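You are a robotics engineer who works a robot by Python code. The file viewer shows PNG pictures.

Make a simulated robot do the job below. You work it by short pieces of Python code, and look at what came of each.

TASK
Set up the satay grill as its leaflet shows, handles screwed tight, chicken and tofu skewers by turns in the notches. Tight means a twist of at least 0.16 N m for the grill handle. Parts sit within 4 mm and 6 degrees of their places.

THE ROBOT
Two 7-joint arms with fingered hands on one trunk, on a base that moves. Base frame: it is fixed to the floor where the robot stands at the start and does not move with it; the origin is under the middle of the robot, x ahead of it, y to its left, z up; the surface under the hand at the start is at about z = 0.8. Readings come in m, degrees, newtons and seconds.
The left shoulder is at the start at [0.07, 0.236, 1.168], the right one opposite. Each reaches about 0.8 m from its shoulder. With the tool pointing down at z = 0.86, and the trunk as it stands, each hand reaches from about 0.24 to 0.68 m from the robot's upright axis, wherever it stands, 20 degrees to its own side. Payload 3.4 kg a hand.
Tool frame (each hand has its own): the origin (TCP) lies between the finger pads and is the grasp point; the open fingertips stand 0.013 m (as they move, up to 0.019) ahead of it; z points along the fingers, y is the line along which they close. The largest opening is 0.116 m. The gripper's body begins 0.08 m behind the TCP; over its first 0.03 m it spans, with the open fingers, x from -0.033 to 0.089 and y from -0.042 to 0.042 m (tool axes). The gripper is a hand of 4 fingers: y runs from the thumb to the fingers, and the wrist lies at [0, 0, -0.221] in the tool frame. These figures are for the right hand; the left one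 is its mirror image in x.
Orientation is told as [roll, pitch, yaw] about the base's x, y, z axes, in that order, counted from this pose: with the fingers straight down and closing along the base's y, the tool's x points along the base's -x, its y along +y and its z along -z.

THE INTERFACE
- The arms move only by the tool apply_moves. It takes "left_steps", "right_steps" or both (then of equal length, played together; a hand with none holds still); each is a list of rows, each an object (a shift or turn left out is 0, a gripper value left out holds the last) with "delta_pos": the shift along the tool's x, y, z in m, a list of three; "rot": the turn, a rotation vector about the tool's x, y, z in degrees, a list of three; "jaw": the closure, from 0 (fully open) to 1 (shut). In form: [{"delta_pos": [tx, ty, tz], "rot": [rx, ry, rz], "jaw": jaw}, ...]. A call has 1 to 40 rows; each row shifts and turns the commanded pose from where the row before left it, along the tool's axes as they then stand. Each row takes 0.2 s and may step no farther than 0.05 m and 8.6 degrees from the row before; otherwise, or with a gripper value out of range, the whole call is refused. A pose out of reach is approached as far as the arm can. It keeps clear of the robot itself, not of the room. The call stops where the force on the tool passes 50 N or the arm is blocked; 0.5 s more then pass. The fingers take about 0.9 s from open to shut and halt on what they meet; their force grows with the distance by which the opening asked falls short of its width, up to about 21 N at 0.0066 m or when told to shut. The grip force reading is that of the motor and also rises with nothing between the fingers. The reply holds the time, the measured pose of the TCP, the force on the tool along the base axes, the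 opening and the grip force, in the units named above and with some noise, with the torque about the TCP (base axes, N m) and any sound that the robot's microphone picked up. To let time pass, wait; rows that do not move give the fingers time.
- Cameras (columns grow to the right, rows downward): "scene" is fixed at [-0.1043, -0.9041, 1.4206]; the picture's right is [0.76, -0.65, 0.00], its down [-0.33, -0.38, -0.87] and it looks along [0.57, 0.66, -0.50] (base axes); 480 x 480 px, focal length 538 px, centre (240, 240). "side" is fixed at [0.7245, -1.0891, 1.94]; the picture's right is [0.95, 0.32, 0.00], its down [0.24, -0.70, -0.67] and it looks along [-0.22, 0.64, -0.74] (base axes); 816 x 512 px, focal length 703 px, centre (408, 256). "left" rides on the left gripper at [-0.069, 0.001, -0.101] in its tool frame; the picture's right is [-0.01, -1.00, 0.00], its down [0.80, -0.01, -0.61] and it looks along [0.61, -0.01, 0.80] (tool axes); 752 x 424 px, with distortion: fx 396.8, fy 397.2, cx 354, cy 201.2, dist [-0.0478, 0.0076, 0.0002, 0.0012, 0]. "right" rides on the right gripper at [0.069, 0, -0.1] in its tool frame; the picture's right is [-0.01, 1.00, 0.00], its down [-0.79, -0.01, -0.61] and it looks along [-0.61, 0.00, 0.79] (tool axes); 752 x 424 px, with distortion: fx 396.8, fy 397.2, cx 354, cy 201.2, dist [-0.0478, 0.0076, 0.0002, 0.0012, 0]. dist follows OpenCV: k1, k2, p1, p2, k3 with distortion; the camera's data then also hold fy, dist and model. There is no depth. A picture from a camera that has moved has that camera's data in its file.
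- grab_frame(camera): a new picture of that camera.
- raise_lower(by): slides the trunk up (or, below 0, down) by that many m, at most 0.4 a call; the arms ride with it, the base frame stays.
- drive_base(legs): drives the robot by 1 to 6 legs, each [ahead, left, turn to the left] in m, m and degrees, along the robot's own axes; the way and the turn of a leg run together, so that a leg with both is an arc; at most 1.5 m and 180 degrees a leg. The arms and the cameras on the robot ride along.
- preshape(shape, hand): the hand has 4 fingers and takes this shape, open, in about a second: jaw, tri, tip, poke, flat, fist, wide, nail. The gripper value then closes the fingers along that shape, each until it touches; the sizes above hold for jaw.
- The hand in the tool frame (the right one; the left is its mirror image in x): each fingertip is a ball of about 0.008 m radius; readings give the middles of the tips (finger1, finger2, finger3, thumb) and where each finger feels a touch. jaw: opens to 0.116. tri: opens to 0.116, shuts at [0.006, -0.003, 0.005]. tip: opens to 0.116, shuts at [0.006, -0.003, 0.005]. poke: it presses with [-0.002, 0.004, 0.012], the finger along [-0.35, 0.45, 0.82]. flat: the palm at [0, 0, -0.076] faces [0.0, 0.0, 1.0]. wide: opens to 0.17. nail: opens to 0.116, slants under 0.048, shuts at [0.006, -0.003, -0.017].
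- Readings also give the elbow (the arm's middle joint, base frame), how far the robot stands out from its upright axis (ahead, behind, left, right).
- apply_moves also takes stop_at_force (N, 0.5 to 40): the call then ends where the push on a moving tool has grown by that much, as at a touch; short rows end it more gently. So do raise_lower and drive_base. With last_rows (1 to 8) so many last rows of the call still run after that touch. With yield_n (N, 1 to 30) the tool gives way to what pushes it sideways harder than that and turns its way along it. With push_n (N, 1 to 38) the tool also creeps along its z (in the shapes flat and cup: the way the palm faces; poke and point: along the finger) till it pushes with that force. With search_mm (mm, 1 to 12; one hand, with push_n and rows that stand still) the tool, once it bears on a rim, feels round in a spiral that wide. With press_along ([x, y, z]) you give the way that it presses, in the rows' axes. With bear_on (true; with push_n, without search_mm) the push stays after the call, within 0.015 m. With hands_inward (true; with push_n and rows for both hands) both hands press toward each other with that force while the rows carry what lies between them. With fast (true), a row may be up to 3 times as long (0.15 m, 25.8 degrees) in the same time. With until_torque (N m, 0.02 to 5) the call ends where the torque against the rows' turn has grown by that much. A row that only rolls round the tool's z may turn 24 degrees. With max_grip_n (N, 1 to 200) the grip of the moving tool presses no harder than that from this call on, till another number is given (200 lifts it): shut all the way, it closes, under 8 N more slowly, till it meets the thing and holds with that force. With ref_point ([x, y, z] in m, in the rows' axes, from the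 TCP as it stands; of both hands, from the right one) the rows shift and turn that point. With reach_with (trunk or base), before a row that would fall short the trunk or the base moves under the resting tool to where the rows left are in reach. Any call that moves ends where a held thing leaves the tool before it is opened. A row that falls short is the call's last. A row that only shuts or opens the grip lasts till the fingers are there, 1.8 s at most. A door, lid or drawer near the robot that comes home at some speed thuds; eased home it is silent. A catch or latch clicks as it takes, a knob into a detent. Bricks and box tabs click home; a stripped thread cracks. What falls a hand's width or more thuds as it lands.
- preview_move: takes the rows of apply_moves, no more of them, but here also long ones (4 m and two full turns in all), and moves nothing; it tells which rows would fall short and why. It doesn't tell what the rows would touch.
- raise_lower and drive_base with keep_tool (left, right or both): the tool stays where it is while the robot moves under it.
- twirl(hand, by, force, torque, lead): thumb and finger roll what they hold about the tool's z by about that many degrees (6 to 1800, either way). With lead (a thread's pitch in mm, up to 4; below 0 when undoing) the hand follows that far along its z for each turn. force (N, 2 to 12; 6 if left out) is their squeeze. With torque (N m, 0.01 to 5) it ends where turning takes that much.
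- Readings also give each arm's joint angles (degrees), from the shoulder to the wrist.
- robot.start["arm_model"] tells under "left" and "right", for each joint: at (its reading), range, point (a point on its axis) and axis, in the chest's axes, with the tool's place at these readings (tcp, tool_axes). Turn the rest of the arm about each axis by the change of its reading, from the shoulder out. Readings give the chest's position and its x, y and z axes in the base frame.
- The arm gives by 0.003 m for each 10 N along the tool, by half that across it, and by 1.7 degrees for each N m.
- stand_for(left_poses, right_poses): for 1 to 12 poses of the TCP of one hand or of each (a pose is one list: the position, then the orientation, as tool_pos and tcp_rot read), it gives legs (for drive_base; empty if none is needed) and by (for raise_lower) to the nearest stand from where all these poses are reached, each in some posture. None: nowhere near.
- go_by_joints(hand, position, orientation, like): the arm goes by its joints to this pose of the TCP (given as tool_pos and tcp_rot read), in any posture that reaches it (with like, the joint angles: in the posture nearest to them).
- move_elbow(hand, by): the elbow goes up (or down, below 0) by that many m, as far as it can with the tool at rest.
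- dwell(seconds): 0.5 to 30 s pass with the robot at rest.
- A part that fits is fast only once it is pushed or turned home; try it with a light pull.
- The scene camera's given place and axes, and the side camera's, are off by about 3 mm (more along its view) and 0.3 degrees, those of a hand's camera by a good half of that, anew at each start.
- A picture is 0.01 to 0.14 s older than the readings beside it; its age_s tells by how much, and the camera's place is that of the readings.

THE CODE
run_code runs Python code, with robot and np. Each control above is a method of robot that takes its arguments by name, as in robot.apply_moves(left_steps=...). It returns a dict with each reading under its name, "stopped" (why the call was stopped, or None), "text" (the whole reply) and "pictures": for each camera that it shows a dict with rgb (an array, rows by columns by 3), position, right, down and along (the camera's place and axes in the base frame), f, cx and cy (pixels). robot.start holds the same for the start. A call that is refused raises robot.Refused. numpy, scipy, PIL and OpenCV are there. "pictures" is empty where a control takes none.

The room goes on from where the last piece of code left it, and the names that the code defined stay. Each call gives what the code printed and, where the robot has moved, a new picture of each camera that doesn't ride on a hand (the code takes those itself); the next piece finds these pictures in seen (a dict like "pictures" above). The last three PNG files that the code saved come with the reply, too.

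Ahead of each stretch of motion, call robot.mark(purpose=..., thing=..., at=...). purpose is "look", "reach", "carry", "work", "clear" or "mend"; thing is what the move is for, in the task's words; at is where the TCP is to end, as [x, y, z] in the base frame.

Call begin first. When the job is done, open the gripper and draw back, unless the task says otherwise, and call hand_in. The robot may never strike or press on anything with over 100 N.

Request:
begin()

```text
The code runs in /workdir/runs/start0.
clock: 0.0
left_tool_pos: [0.4482, 0.1578, 1.0374]
left_tcp_rot: [0.0, 0.1, 0.0]
left_contact_force: [-0.3, 0.1, 0.5]
left_ft_torque: [-0.01, 0.02, 0.02]
left_grip_width: 0.1157
left_gripper_force: 0.0
left_shape: jaw
left_fingertips: [[-0.0197, 0.0658, 0.0055], [0.0181, 0.0662, 0.0053], [0.0193, -0.066, 0.0047], [-0.0189, -0.0666, 0.0054]]
left_joint angles: [77.1, 39.5, -58.2, 106.1, -93.6, 115.1, -26.9]
left_elbow: [0.292, 0.3917, 1.1331]
right_tool_pos: [0.395, -0.2635, 1.144]
right_tcp_rot: [0.0, 0.0, -0.1]
right_contact_force: [0.2, 0.5, -0.3]
right_ft_torque: [0.0, 0.0, 0.04]
right_grip_width: 0.1159
right_gripper_force: 0.0
right_shape: jaw
right_fingertips: [[0.0191, 0.0661, 0.005], [-0.0194, 0.0655, 0.0045], [-0.0192, -0.0661, 0.0053], [0.0193, -0.0657, 0.0049]]
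right_joint angles: [-8.0, 137.5, 26.1, 110.1, -41.8, 84.6, 122.7]
right_elbow: [0.1242, -0.4111, 1.3747]
trunk travel left (down, up): [-0.675, 0.265]
robot x, y, heading: [0.0018, 0.0042, -0.0]
stands out: [0.543, 0.263, 0.465, 0.489]
chest position: [0.003, -0.0, 1.1674]
chest axes: [[1.0, 0.0, -0.0024], [0.0, 1.0, 0.0003], [0.0024, -0.0003, 1.0]]
at 0 s; pictures: scene, side
```

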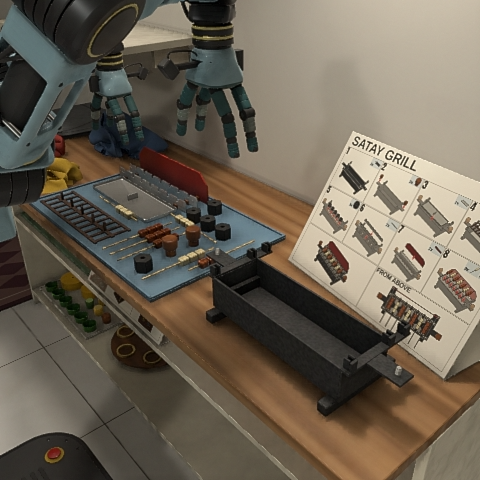

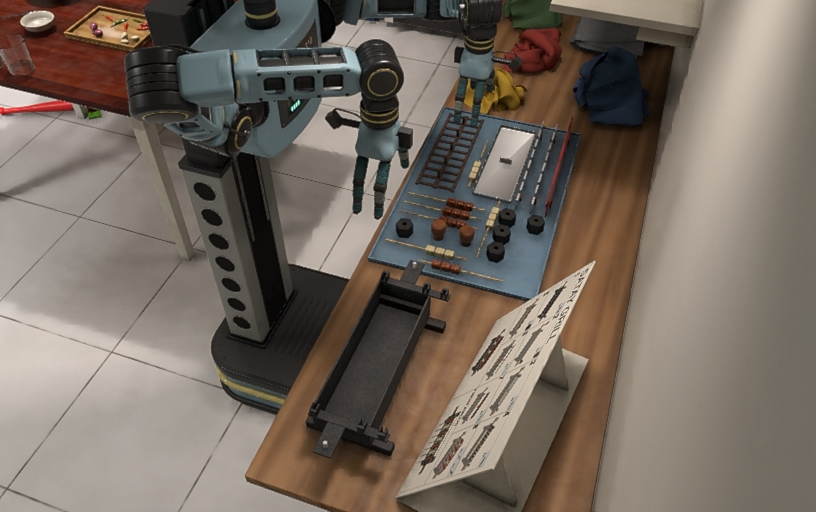

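```python
from PIL import Image
import cv2
print(robot.start.keys())
P={}
for c in ['scene','side','left','right']:
    r=robot.grab_frame(camera=c)
    p=r['pictures'][c]
    P[c]=p
    print(c,{k:v for k,v in p.items() if k!='rgb'})
    Image.fromarray(p['rgb']).save(f'{c}0.png')
print(robot.start['arm_model'])
```

```text
dict_keys(['stopped', 'text', 'clock', 'left_tool_pos', 'left_tcp_rot', 'left_contact_force', 'left_ft_torque', 'left_grip_width', 'left_gripper_force', 'left_shape', 'left_fingertips', 'left_joint angles', 'left_elbow', 'right_tool_pos', 'right_tcp_rot', 'right_contact_force', 'right_ft_torque', 'right_grip_width', 'right_gripper_force', 'right_shape', 'right_fingertips', 'right_joint angles', 'right_elbow', 'trunk travel left (down, up)', 'robot x, y, heading', 'stands out', 'chest position', 'chest axes', 'pictures', 'arm_model'])
scene {'position': array([-0.1043, -0.9041,  1.4206]), 'right': array([ 0.7558, -0.6548,  0.    ]), 'down': array([-0.3261, -0.3764, -0.8672]), 'along': array([ 0.5678,  0.6554, -0.498 ]), 'f': 538.3, 'cx': 240.0, 'cy': 240.0, 'age_s': 0.045}
side {'position': array([ 0.7245, -1.0891,  1.94  ]), 'right': array([0.9465, 0.3227, 0.    ]), 'down': array([ 0.2384, -0.6994, -0.6738]), 'along': array([-0.2174,  0.6378, -0.7389]), 'f': 703.4, 'cx': 408.0, 'cy': 256.0, 'age_s': 0.052}
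left {'position': array([0.5162, 0.1582, 1.1386]), 'right': array([ 1.04e-02, -1.00e+00,  2.00e-04]), 'down': array([-0.7949, -0.0081,  0.6067]), 'along': array([-0.6067, -0.0065, -0.7949]), 'f': 396.8, 'cx': 354.0, 'cy': 201.2, 'fy': 397.2, 'dist': array([-0.0478,  0.0076,  0.0002,  0.0012,  0.    ]), 'model': 'radial', 'age_s': 0.053}
right {'position': array([ 0.3256, -0.2633,  1.2445]), 'right': array([1.100e-02, 9.999e-01, 1.000e-04]), 'down': array([ 0.7947, -0.0089,  0.6069]), 'along': array([ 0.6069, -0.0066, -0.7948]), 'f': 396.8, 'cx': 354.0, 'cy': 201.2, 'fy': 397.2, 'dist': array([-0.0478,  0.0076,  0.0002,  0.0012,  0.    ]), 'model': 'radial', 'age_s': 0.043}
{'left': {'at': [77.1, 39.46, -58.22, 106.15, -93.64, 115.13, -26.93], 'range': [[-66.0, 170.0], [-23.0, 147.0], [-147.0, 147.0], [2.0, 144.0], [-164.0, 164.0], [-115.0, 115.0], [-172.0, 172.0]], 'point': [[0.0672, 0.1695, 0.0002], [0.0672, 0.2364, 0.0002], [0.129, 0.2886, -0.0138], [0.2916, 0.3914, -0.0352], [0.3571, 0.3253, 0.0047], [0.4414, 0.1587, 0.0927], [0.4416, 0.1587, 0.0377]], 'axis': [[0.0, -1.0, 0.0003], [0.2208, 0.0003, 0.9753], [-0.753, -0.6355, 0.1707], [0.1388, -0.4069, -0.9029], [-0.4084, 0.807, -0.4265], [0.8915, 0.4529, 0.0033], [-0.0039, 0.0003, 1.0]], 'slides': [False, False, False, False, False, False, False], 'tcp': [0.4422, 0.1587, -0.1287], 'tool_axes': [[-1.0, 0.0, -0.0039], [0.0, 1.0, -0.0003], [0.0039, -0.0003, -1.0]]}, 'right': {'at': [-8.02, 137.47, 26.12, 110.1, -41.76, 84.61, 122.73], 'range': [[-66.0, 170.0], [-23.0, 147.0], [-147.0, 147.0], [2.0, 144.0], [-164.0, 164.0], [-115.0, 115.0], [-172.0, 172.0]], 'point': [[0.0672, -0.1689, 0.0003], [0.0672, -0.2358, 0.0003], [0.0755, -0.2912, 0.0602], [0.1215, -0.4113, 0.2049], [0.2148, -0.3741, 0.2176], [0.3879, -0.2633, 0.1991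], [0.3882, -0.2633, 0.1441]], 'axis': [[0.0, -1.0, 0.0003], [-0.9906, 0.0, 0.1371], [0.101, -0.6758, 0.7302], [-0.353, 0.6618, 0.6614], [0.8388, 0.537, -0.0896], [-0.5393, 0.8421, -0.0026], [0.005, 0.0002, -1.0]], 'slides': [False, False, False, False, False, False, False], 'tcp': [0.389, -0.2633, -0.0223], 'tool_axes': [[-1.0, 0.0016, -0.005], [0.0016, 1.0, 0.0002], [0.005, 0.0002, -1.0]]}}
at 0 s; pictures: side0.png, left0.png, right0.png
```

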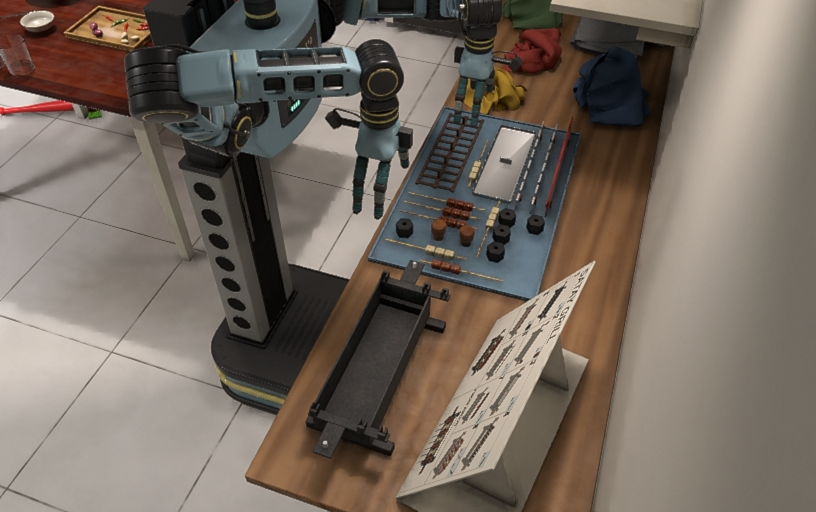

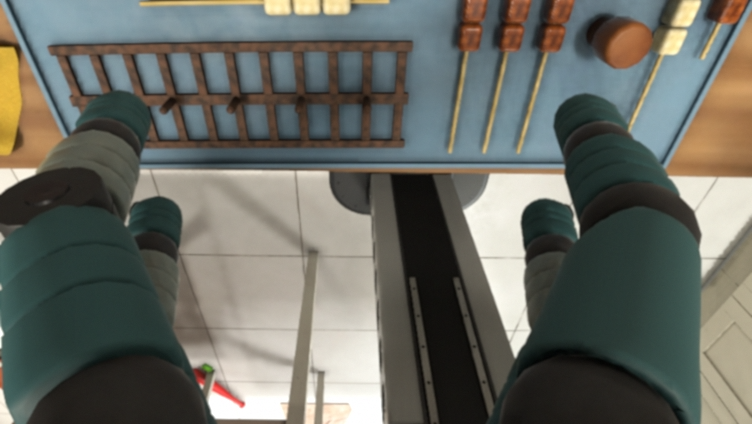

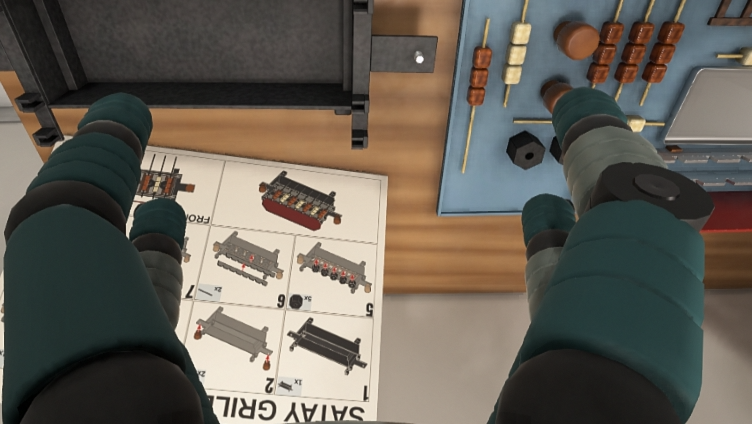

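```python
def avg(cam,n=6):
    ims=[];
    for i in range(n):
        p=robot.grab_frame(camera=cam)['pictures'][cam]
        ims.append(p['rgb'].astype(np.float32))
    p=dict(p); p['rgb']=np.clip(np.mean(ims,0)+0.5,0,255).astype(np.uint8)
    return p
def crop(p,box,s=4,name='c.png',rot=False):
    im=p['rgb'] if isinstance(p,dict) else p
    x0,y0,x1,y1=box
    c=cv2.resize(im[y0:y1,x0:x1],None,fx=s,fy=s,interpolation=cv2.INTER_CUBIC)
    if rot: c=c[::-1,::-1]
    Image.fromarray(np.ascontiguousarray(c)).save(name)
for c in ['scene','side','left','right']:
    P[c]=avg(c)
P0=dict(P)
crop(P['scene'],(280,120,480,390),5,'a.png')
crop(P['right'],(120,140,400,424),4,'b.png',True)
crop(P['side'],(350,90,600,310),5,'c.png')
```

```text
at 0 s; pictures: a.png, b.png, c.png
```

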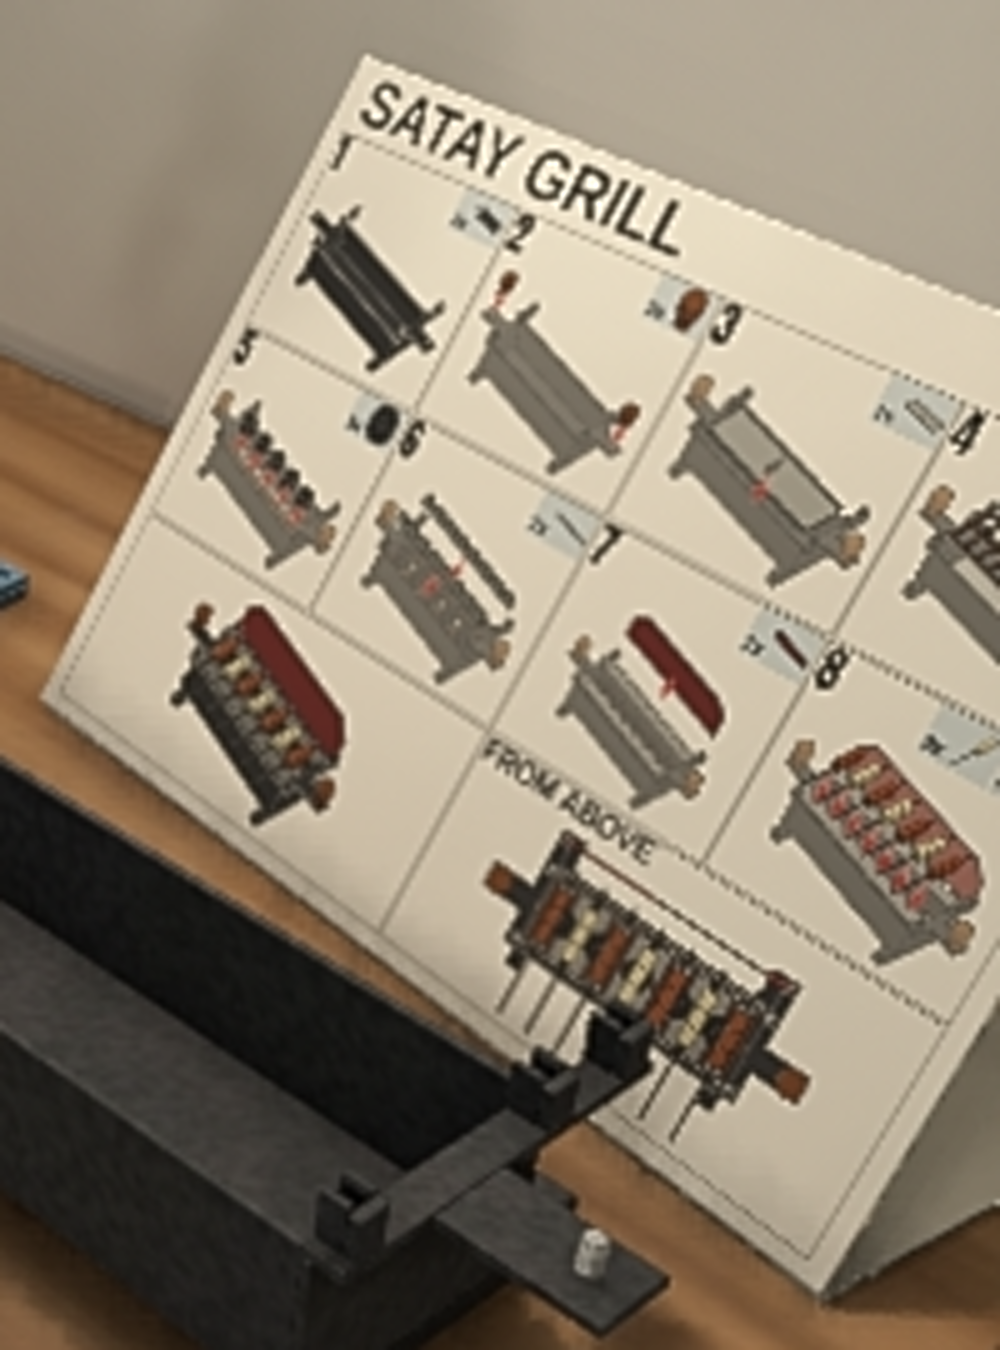

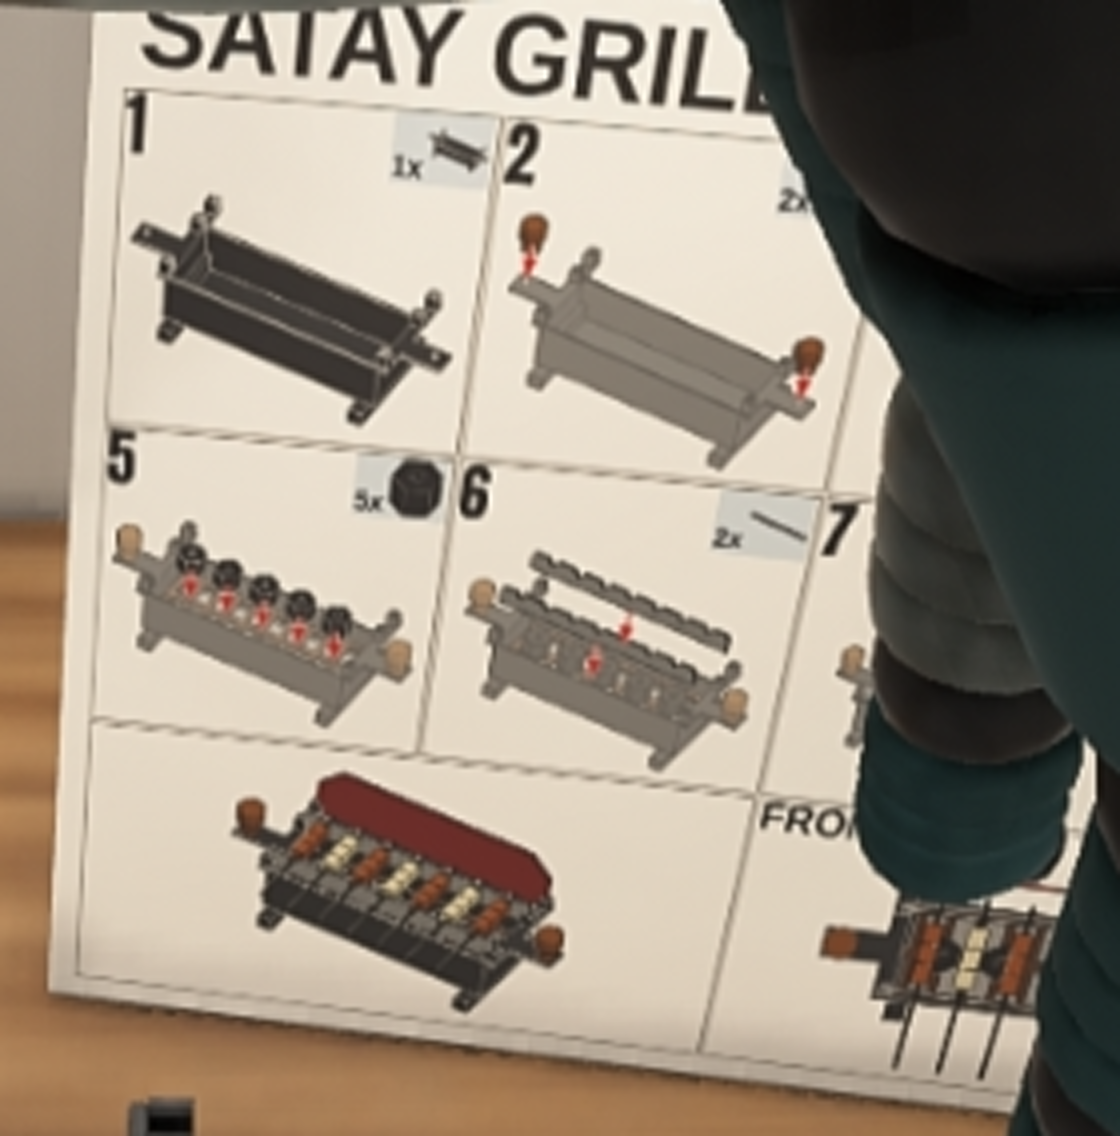

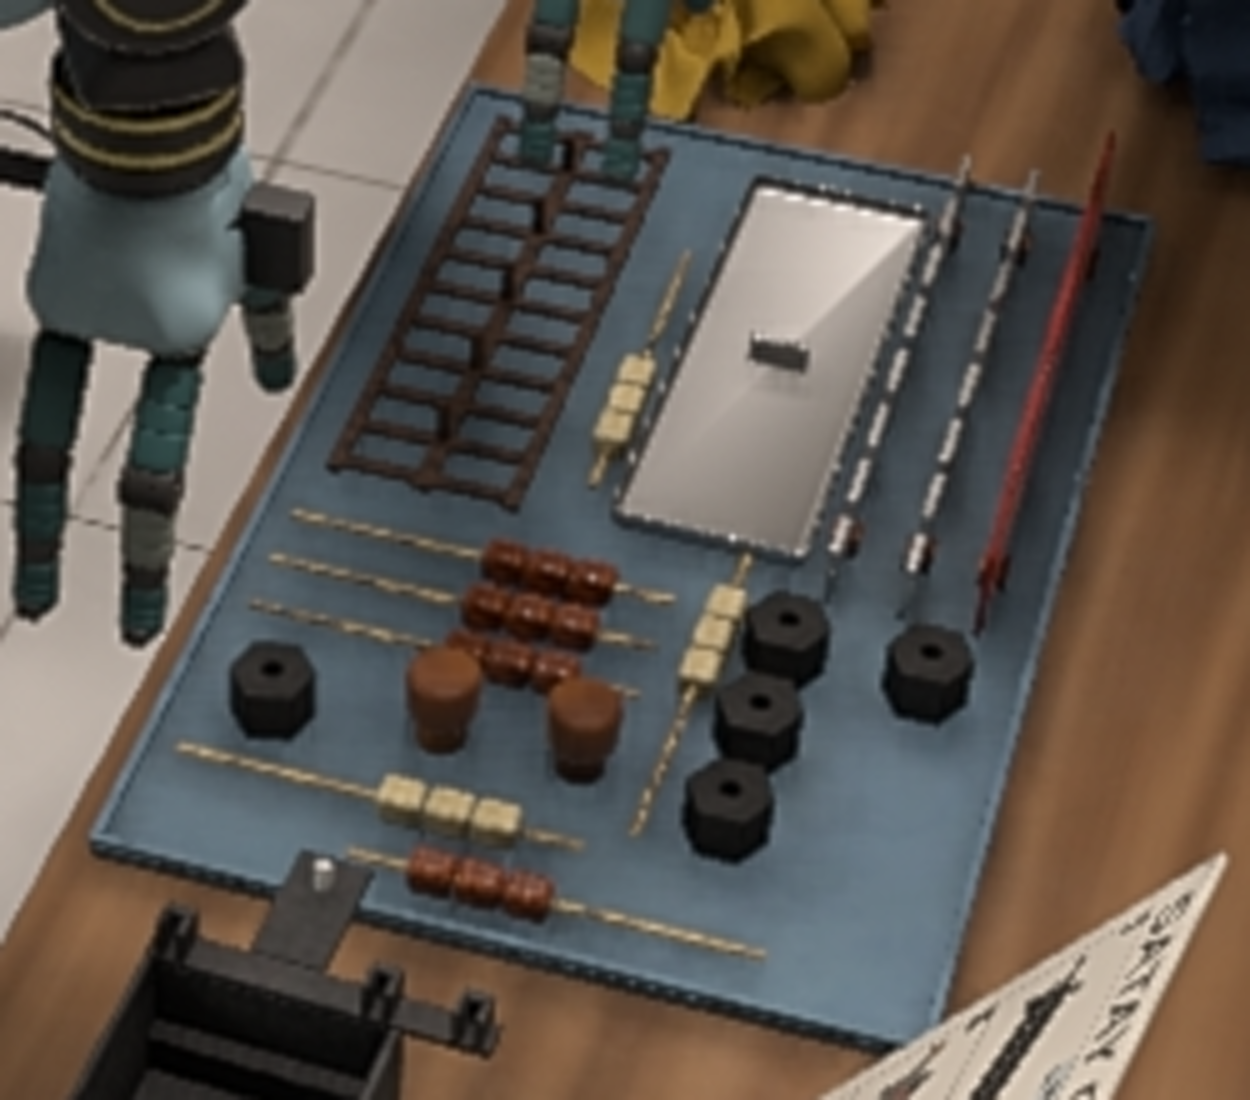

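```python
from scipy.spatial.transform import Rotation as Rot
np.set_printoptions(precision=4,suppress=True,linewidth=160)
def Kof(p):
    return np.array([[p['f'],0,p['cx']],[0,p.get('fy',p['f']),p['cy']],[0,0,1.]]), np.array(p.get('dist',np.zeros(5)),float)
def Rof(p):
    R=np.array([p['right'],p['down'],p['along']],float)
    u,s,vt=np.linalg.svd(R); return u@vt
def proj(p,X):
    X=np.atleast_2d(np.asarray(X,float)); K,d=Kof(p)
    c=(X-p['position'])@Rof(p).T
    x=c[:,0]/c[:,2]; y=c[:,1]/c[:,2]; r2=x*x+y*y
    k=1+d[0]*r2+d[1]*r2*r2+d[4]*r2**3
    xd=x*k+2*d[2]*x*y+d[3]*(r2+2*x*x); yd=y*k+d[2]*(r2+2*y*y)+2*d[3]*x*y
    return np.stack([K[0,0]*xd+K[0,2],K[1,1]*yd+K[1,2]],1)
def ray(p,uv):
    K,d=Kof(p)
    n=cv2.undistortPoints(np.array(uv,float).reshape(-1,1,2),K,d).reshape(-1,2)
    v=np.c_[n,np.ones(len(n))]@Rof(p)
    return v/np.linalg.norm(v,axis=1,keepdims=True)
def onz(p,uv,z):
    v=ray(p,uv); t=(z-p['position'][2])/v[:,2]
    return (p['position']+v*t[:,None]).squeeze()
def tri(obs):
    A=np.zeros((3,3)); b=np.zeros(3)
    for p,uv in obs:
        v=ray(p,uv)[0]; M=np.eye(3)-np.outer(v,v); A+=M; b+=M@p['position']
    X=np.linalg.solve(A,b)
    return X,[np.round(proj(p,X)[0]-uv,1) for p,uv in obs]
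from PIL import ImageDraw
def zoom(p,box,s=5,name='c.png',gam=1.0,pts=None,lines=None,step=10,ret=False):
    im=p['rgb']; x0,y0,x1,y1=box
    c=cv2.resize(im[y0:y1,x0:x1],None,fx=s,fy=s,interpolation=cv2.INTER_CUBIC)
    if gam!=1: c=(255*(c/255.)**gam).astype(np.uint8)
    I=Image.fromarray(c); D=ImageDraw.Draw(I)
    f=lambda u,v:((u-x0+0.5)*s-0.5,(v-y0+0.5)*s-0.5)
    for u in range((x0+step-1)//step*step,x1,step):
        a=f(u,0)[0]; D.line([(a,0),(a,6)],fill=(0,255,0)); D.text((a-8,7),str(u),fill=(0,255,0))
    for v in range((y0+step-1)//step*step,y1,step):
        a=f(0,v)[1]; D.line([(0,a),(6,a)],fill=(0,255,0)); D.text((8,a-5),str(v),fill=(0,255,0))
    if pts is not None:
        for u,v in proj(p,pts):
            a,b=f(u,v); D.line([(a-4,b),(a+4,b)],fill=(255,0,255)); D.line([(a,b-4),(a,b+4)],fill=(255,0,255))
    if lines is not None:
        for L in lines:
            L=np.asarray(L,float); Q=np.concatenate([np.linspace(L[i],L[i+1],6) for i in range(len(L)-1)])
            D.line([f(u,v) for u,v in proj(p,Q)],fill=(0,255,255))
    if ret: return I
    I.save(name)
zoom(P['side'],(290,250,460,470),5,'a.png',0.6)
zoom(P['scene'],(195,230,425,425),5,'b.png',0.6)
zoom(P['right'],(0,0,470,170),3,'c.png',0.6,step=20)
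```

```text
at 0 s; pictures: a.png, b.png, c.png
```

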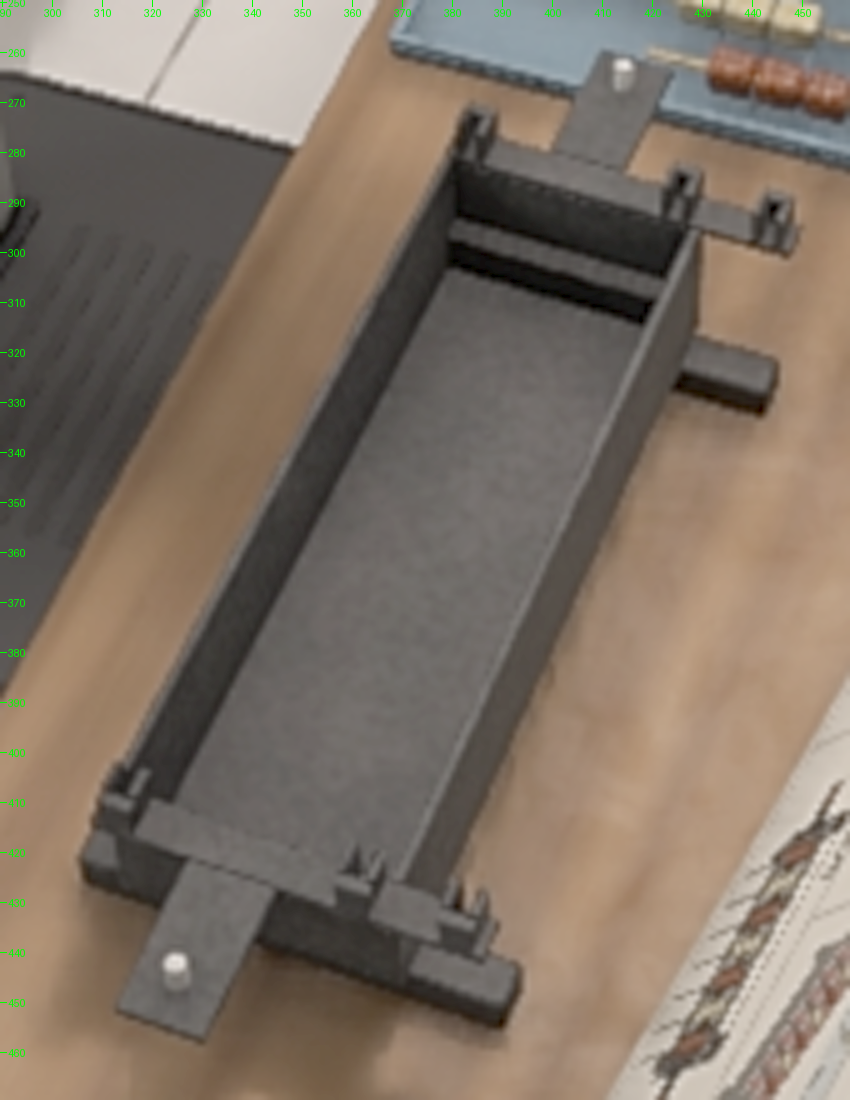

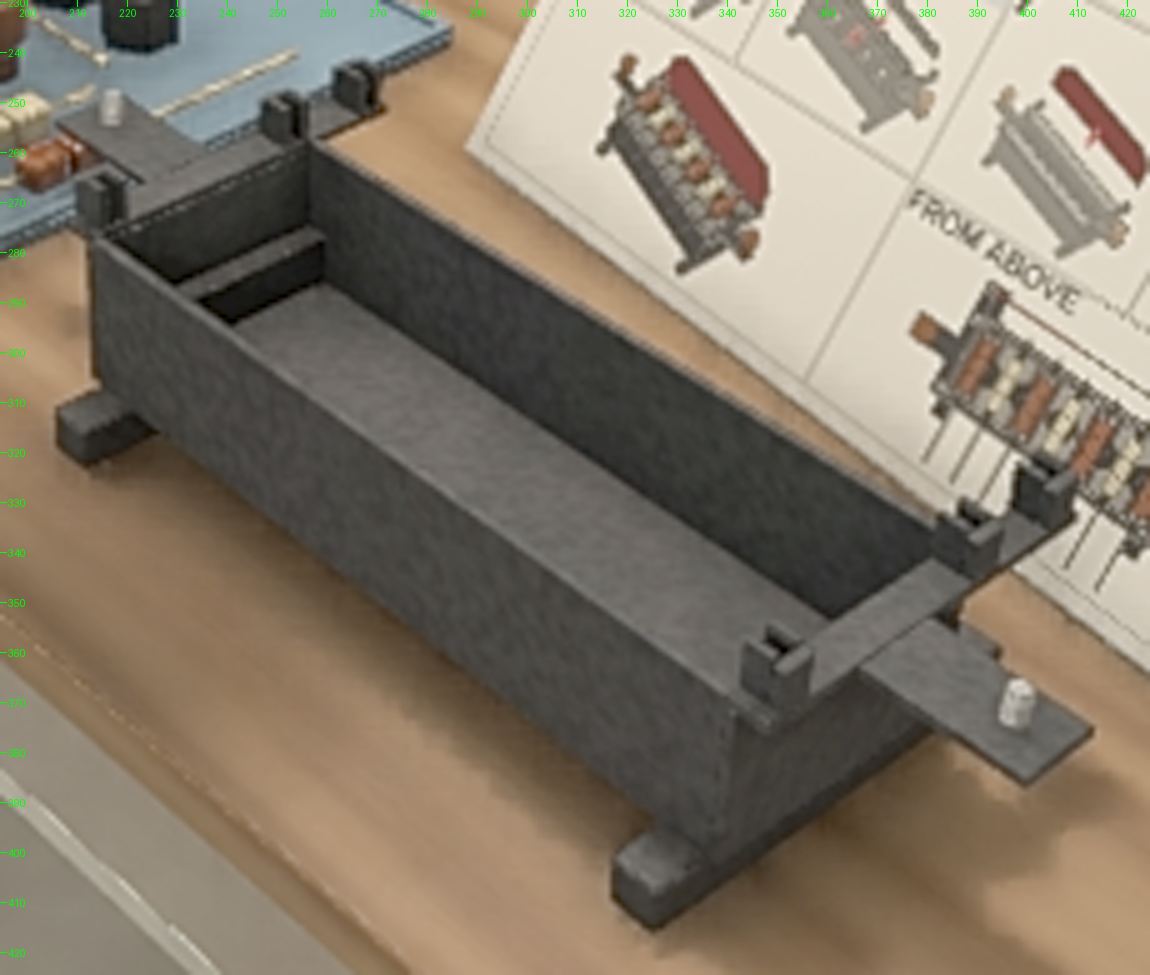

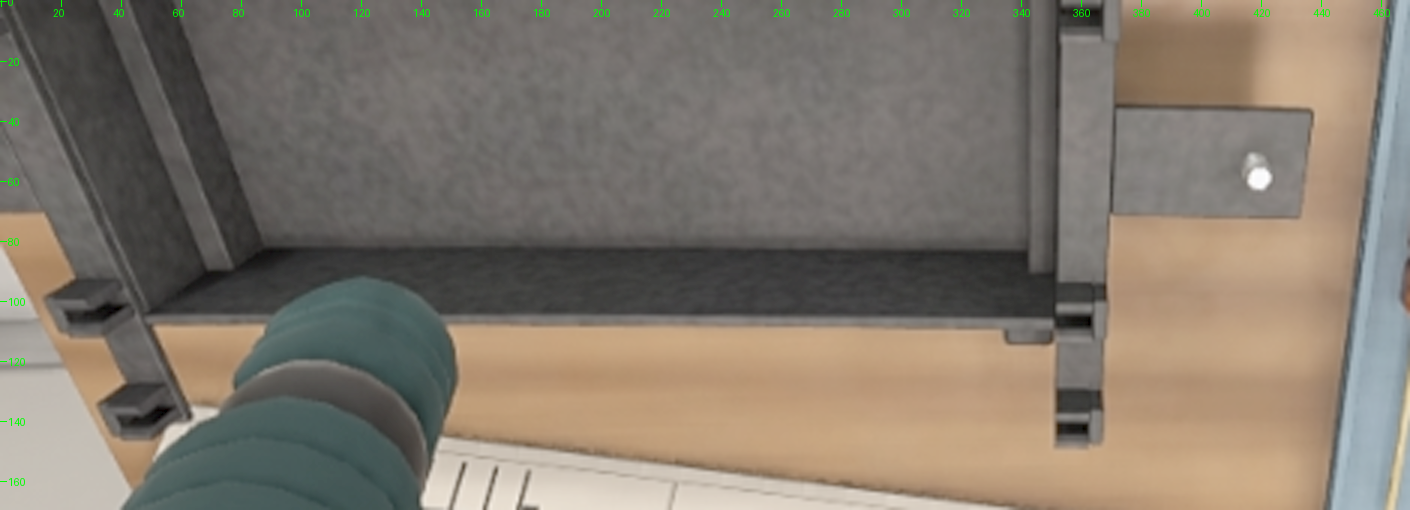

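```python
zoom(P['scene'],(25,135,290,310),5,'a.png',0.7)
zoom(P['right'],(430,0,752,240),4,'b.png',0.7,step=20)
zoom(P['left'],(0,0,752,190),2,'c.png',0.8,step=20)
```

```text
at 0 s; pictures: a.png, b.png, c.png
```

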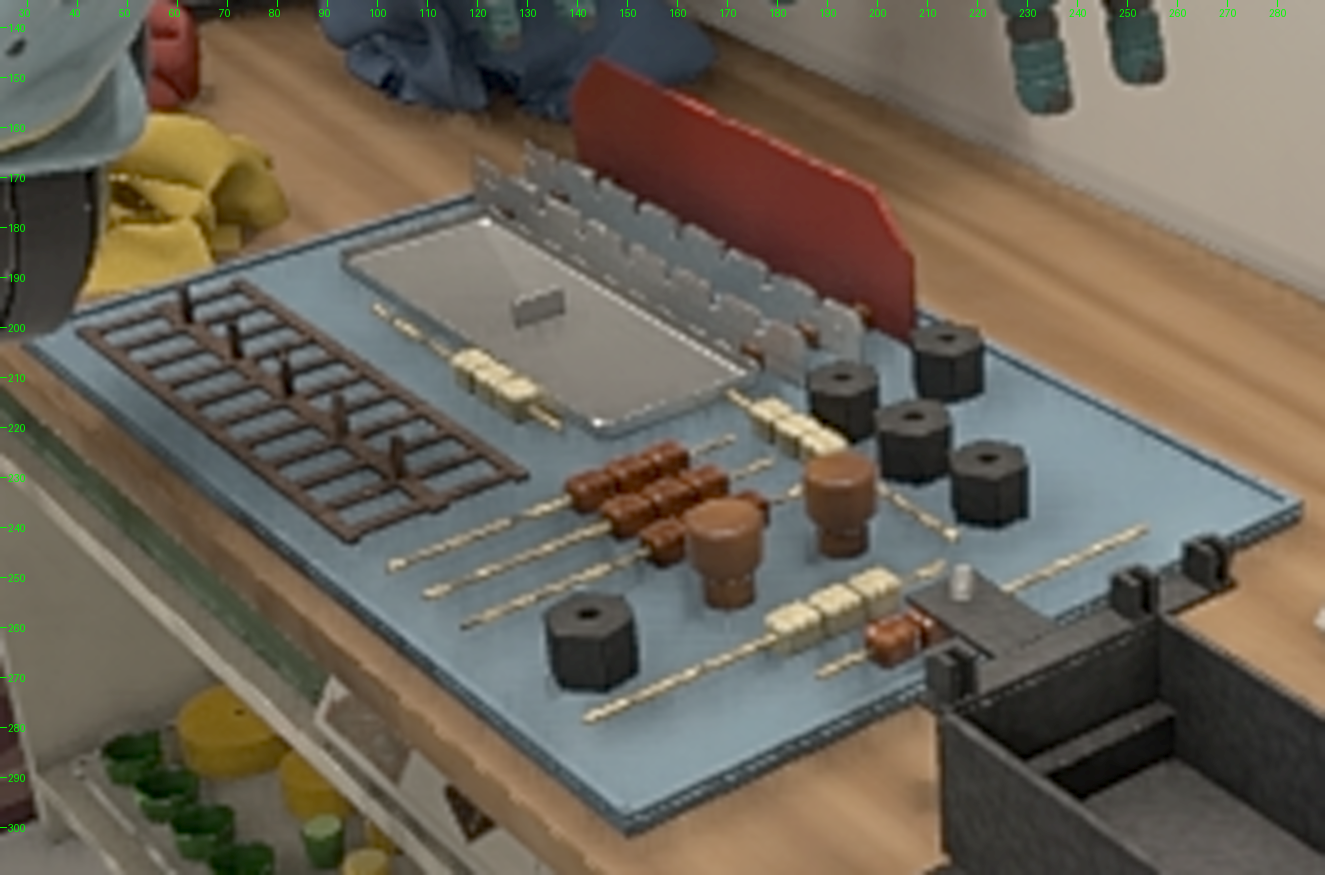

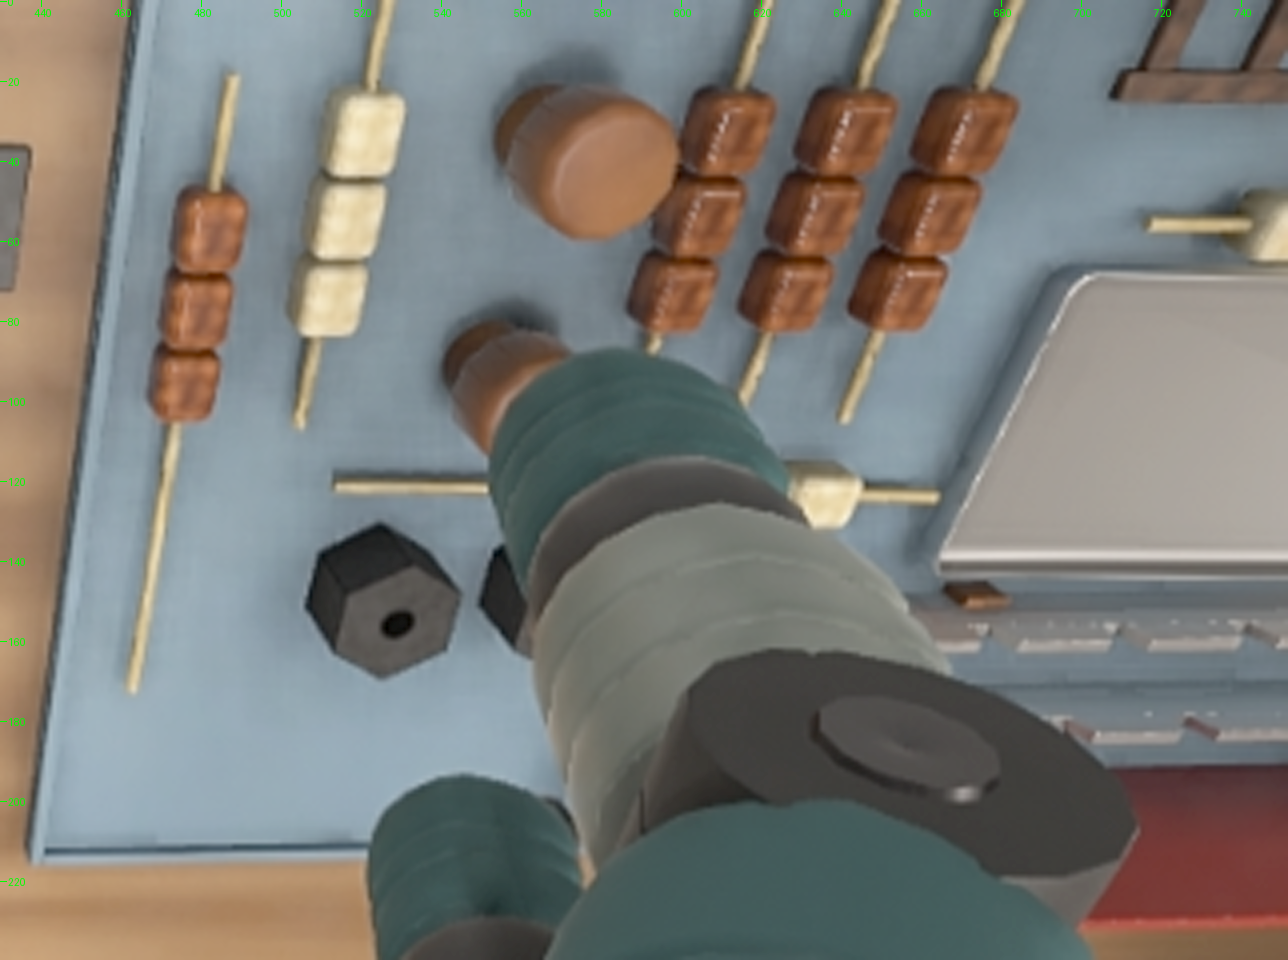

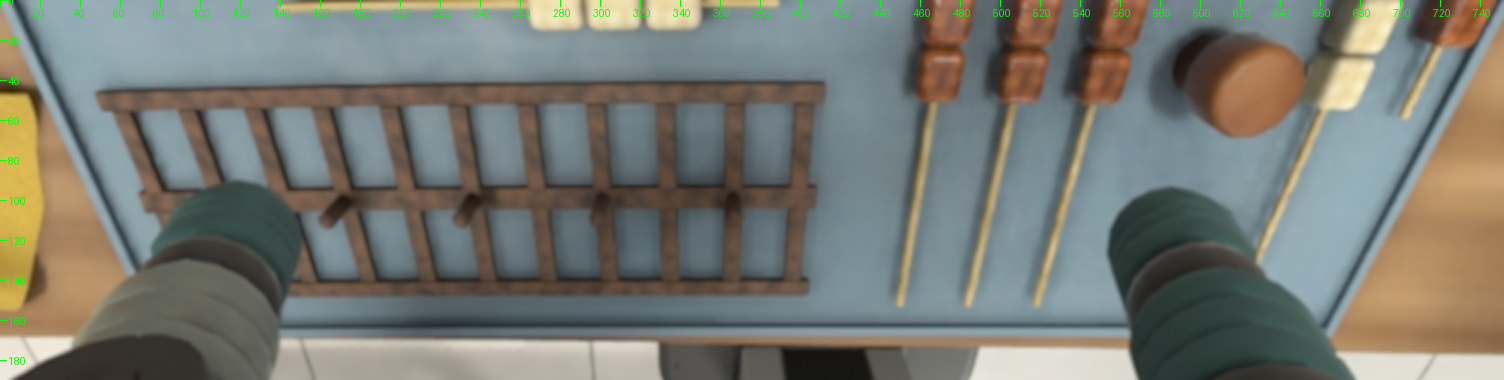

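```python
from scipy.optimize import least_squares
OBS={
'coal1':{'side':(404.2,223.0),'scene':(142.6,257.2)},
'coalA':{'side':(507.6,213.6),'scene':(193.2,210.0)},
'coalB':{'side':(501.8,230.0),'scene':(207.4,217.8)},
'coalC':{'side':(495.8,247.4),'scene':(222.4,226.2),'right':(528.9,155.4)},
'coalD':{'side':(536.0,220.0),'scene':(214.2,202.2)},
'studL':{'side':(414.2,262.8),'scene':(217.0,248.4),'right':(419.3,58.9)},
'studR':{'side':(324.7,442.2),'scene':(398.0,367.2)},
'h1':{'side':(438.2,224.6),'scene':(169.2,238.0),'right':(583.9,44.6),'left':(621.2,45.7)},
'h2':{'side':(466.6,230.4),'scene':(192.4,228.2)},
'c1L':{'side':(408.2,192.4),'scene':(102.2,248.2),'left':(450.2,152.7)},
'c1S':{'side':(484.6,209.6),'scene':(171.8,222.2),'right':(640.9,105.1)},
'c2L':{'side':(403.8,200.8),'scene':(109.6,253.8),'left':(483.7,152.7)},
'c2S':{'side':(480.4,218.8),'scene':(179.4,227.0)},
'c3L':{'side':(399.8,210.2),'scene':(117.2,260.0),'left':(517.7,152.7)},
't1L':{'side':(385.2,238.8),'scene':(141.4,278.6)},
't1S':{'side':(466.2,258.6),'scene':(213.8,247.8),'right':(504.6,106.6)},
'c4S':{'side':(419.2,260.2),'scene':(188.2,269.6),'right':(488.1,18.4),'left':(702.2,58.7)},
'c4L':{'side':(502.6,280.6),'scene':(254.2,240.2),'right':(462.9,172.6)},
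't2S':{'side':(499.6,201.0),'scene':(170.2,213.4),'right':(664.4,123.9)},
't2L':{'side':(476.6,256.4),'scene':(216.2,242.2),'right':(513.1,120.9)},
't3L':{'side':(487.0,140.4),'scene':(99.4,196.0)},
't3S':{'side':(468.4,187.0),'scene':(137,220),'right':(716.4,55.6),'left':(388.7,1)},
'earL_n':{'side':(409.8,259.6),'scene':(205.6,253.6),'right':(436.8,36.2)},
'earR_n':{'side':(313.0,451.2),'scene':(399.7,385.8)},
'earR_f':{'side':(330.4,457.2),'scene':(413.0,375.5)},
}
def adj(p,d):
    q=dict(p); R=Rof(p)@Rot.from_rotvec(d[3:]).as_matrix().T
    q['position']=p['position']+d[:3]; q['right'],q['down'],q['along']=R; return q
def BA(OBS,Pc,sig):
    cams=list(sig); names=list(OBS)
    X0=np.array([tri([(Pc[c],uv) for c,uv in OBS[n].items()])[0] for n in names])
    def res(x):
        Q={c:adj(Pc[c],x[6*i:6*i+6]) for i,c in enumerate(cams)}
        X=x[6*len(cams):].reshape(-1,3); r=[]
        for n,Xn in zip(names,X):
            for c,uv in OBS[n].items(): r+=list((proj(Q[c],Xn)[0]-uv)/0.4)
        for i,c in enumerate(cams): r+=list(x[6*i:6*i+3]/sig[c][0])+list(x[6*i+3:6*i+6]/np.radians(sig[c][1]))
        return np.array(r)
    s=least_squares(res,np.r_[np.zeros(6*len(cams)),X0.ravel()],loss='soft_l1',x_scale=0.01)
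    x=s.x; Q={c:adj(Pc[c],x[6*i:6*i+6]) for i,c in enumerate(cams)}
    X=dict(zip(names,x[6*len(cams):].reshape(-1,3)))
    for i,c in enumerate(cams): print(c,x[6*i:6*i+3]*1000,np.degrees(x[6*i+3:6*i+6]))
    for n in names: print(n,X[n],[tuple(np.round(proj(Q[c],X[n])[0]-uv,1)) for c,uv in OBS[n].items()])
    return Q,X,{c:x[6*i:6*i+6] for i,c in enumerate(cams)}
np.set_printoptions(legacy='1.25') if np.__version__>='2' else None
Q,X,DD=BA(OBS,P0,{'scene':(0.003,0.3),'side':(0.003,0.3),'left':(0.0017,0.2),'right':(0.0017,0.2)})
```

```text
scene [-0.0179  1.6836  0.3269] [0.1439 0.0454 0.1617]
side [-0.2207 -1.4292  1.9734] [-0.0472 -0.2071  0.2285]
left [-0.5267 -0.8807 -0.1901] [ 0.0241  0.0585 -0.0094]
right [ 0.6164  0.8014 -0.4609] [ 0.0523  0.0307 -0.0472]
coal1 [ 0.3605 -0.0521  0.8384] [(0.0, 0.3), (-0.1, -0.2)]
coalA [0.5692 0.0543 0.8378] [(-0.0, -0.2), (0.1, 0.1)]
coalB [ 0.5695 -0.0011  0.8384] [(-0.0, -0.1), (0.0, 0.0)]
coalC [ 0.5698 -0.0565  0.8383] [(-0.1, 0.0), (0.0, 0.1), (0.1, 0.1)]
coalD [0.6338 0.0545 0.8383] [(-0.0, -0.1), (0.1, 0.1)]
studL [ 0.4356 -0.2071  0.8992] [(-0.0, -0.1), (0.1, 0.1), (0.0, 0.0)]
studR [ 0.4237 -0.6218  0.8991] [(0.0, -0.2), (0.1, 0.1)]
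h1 [ 0.4369 -0.0375  0.8467] [(1.1, -0.3), (-0.2, 0.9), (0.2, -1.4), (0.3, -0.3)]
h2 [ 0.4992 -0.0389  0.8507] [(-0.0, -0.3), (0.2, 0.2)]
c1L [0.329  0.0661 0.8189] [(-0.0, -0.1), (0.0, 0.0), (0.0, -0.0)]
c1S [0.5141 0.0687 0.8189] [(0.2, 0.0), (-0.3, -0.3), (-0.1, -0.1)]
c2L [0.3294 0.0347 0.819 ] [(0.1, 0.2), (-0.2, -0.1), (0.0, 0.0)]
c2S [0.5128 0.0348 0.8199] [(0.0, 0.3), (-0.2, -0.2)]
c3L [0.3298 0.0026 0.8186] [(-0.3, 0.1), (-0.1, -0.2), (0.0, -0.1)]
t1L [ 0.3304 -0.0933  0.819 ] [(-0.0, -0.0), (0.0, 0.0)]
t1S [ 0.5159 -0.0915  0.8189] [(0.2, 0.2), (-0.2, -0.4), (-0.1, -0.1)]
c4S [ 0.421  -0.1283  0.819 ] [(-0.1, -0.2), (0.2, 0.0), (-0.2, 0.5), (-0.2, 0.3)]
c4L [ 0.6048 -0.1264  0.82  ] [(0.3, -0.0), (0.1, -0.5), (-0.1, -0.4)]
t2S [0.5389 0.1097 0.8176] [(-0.0, -0.0), (0.2, 0.1), (0.1, -0.0)]
t2L [ 0.5344 -0.0772  0.8185] [(-0.1, -0.0), (-0.0, 0.1), (0.0, 0.1)]
t3L [0.4545 0.3158 0.8183] [(0.0, 0.1), (-0.1, -0.1)]
t3S [0.4572 0.1312 0.8179] [(-0.2, 0.1), (0.2, 0.4), (0.0, 0.4), (-0.1, 0.2)]
earL_n [ 0.4201 -0.1914  0.8864] [(-0.5, -0.1), (0.2, 0.2), (0.1, 0.1)]
earR_n [ 0.4085 -0.6372  0.886 ] [(-0.0, 0.1), (-0.1, -0.1)]
earR_f [ 0.4392 -0.6376  0.8858] [(-0.0, 0.2), (-0.1, -0.1)]
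at 0 s; pictures: none, as the robot has not moved
```

```python
def ortho(p,xr,yr,z,res=0.0005,name=None,gam=1.0,pts=None,lines=None,tick=0.02):
    # picture: up = +x, left = +y
    xs=np.arange(xr[1],xr[0],-res); ys=np.arange(yr[1],yr[0],-res)
    Y,Xg=np.meshgrid(ys,xs)
    uv=proj(p,np.c_[Xg.ravel(),Y.ravel(),np.full(Xg.size,z)]).astype(np.float32)
    c=cv2.remap(p['rgb'],uv[:,0].reshape(Xg.shape),uv[:,1].reshape(Xg.shape),cv2.INTER_CUBIC)
    if gam!=1: c=(255*(c/255.)**gam).astype(np.uint8)
    I=Image.fromarray(c); D=ImageDraw.Draw(I)
    f=lambda x,y:((yr[1]-y)/res,(xr[1]-x)/res)
    for x in np.arange(np.ceil(xr[0]/tick)*tick,xr[1],tick):
        b=f(x,0)[1]; D.line([(0,b),(8,b)],fill=(0,255,0)); D.text((10,b-5),'%.0f'%(x*1000),fill=(0,255,0))
    for y in np.arange(np.ceil(yr[0]/tick)*tick,yr[1],tick):
        a=f(0,y)[0]; D.line([(a,0),(a,8)],fill=(0,255,0)); D.text((a-10,10),'%.0f'%(y*1000),fill=(0,255,0))
    if pts is not None:
        for q in pts:
            a,b=f(q[0],q[1]); D.line([(a-5,b),(a+5,b)],fill=(255,0,255)); D.line([(a,b-5),(a,b+5)],fill=(255,0,255))
    if lines is not None:
        for L in lines: D.line([f(q[0],q[1]) for q in L],fill=(0,255,255))
    if name: I.save(name)
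    return I
ortho(Q['side'],(0.28,0.72),(-0.2,0.42),0.815,0.0005,'a.png',0.8)
ortho(Q['side'],(0.33,0.56),(-0.68,-0.16),0.895,0.0004,'b.png',0.6)
ortho(Q['right'],(0.33,0.56),(-0.68,-0.16),0.895,0.0004,'c.png',0.6)
```

```text
at 0 s; pictures: a.png, b.png, c.png
```

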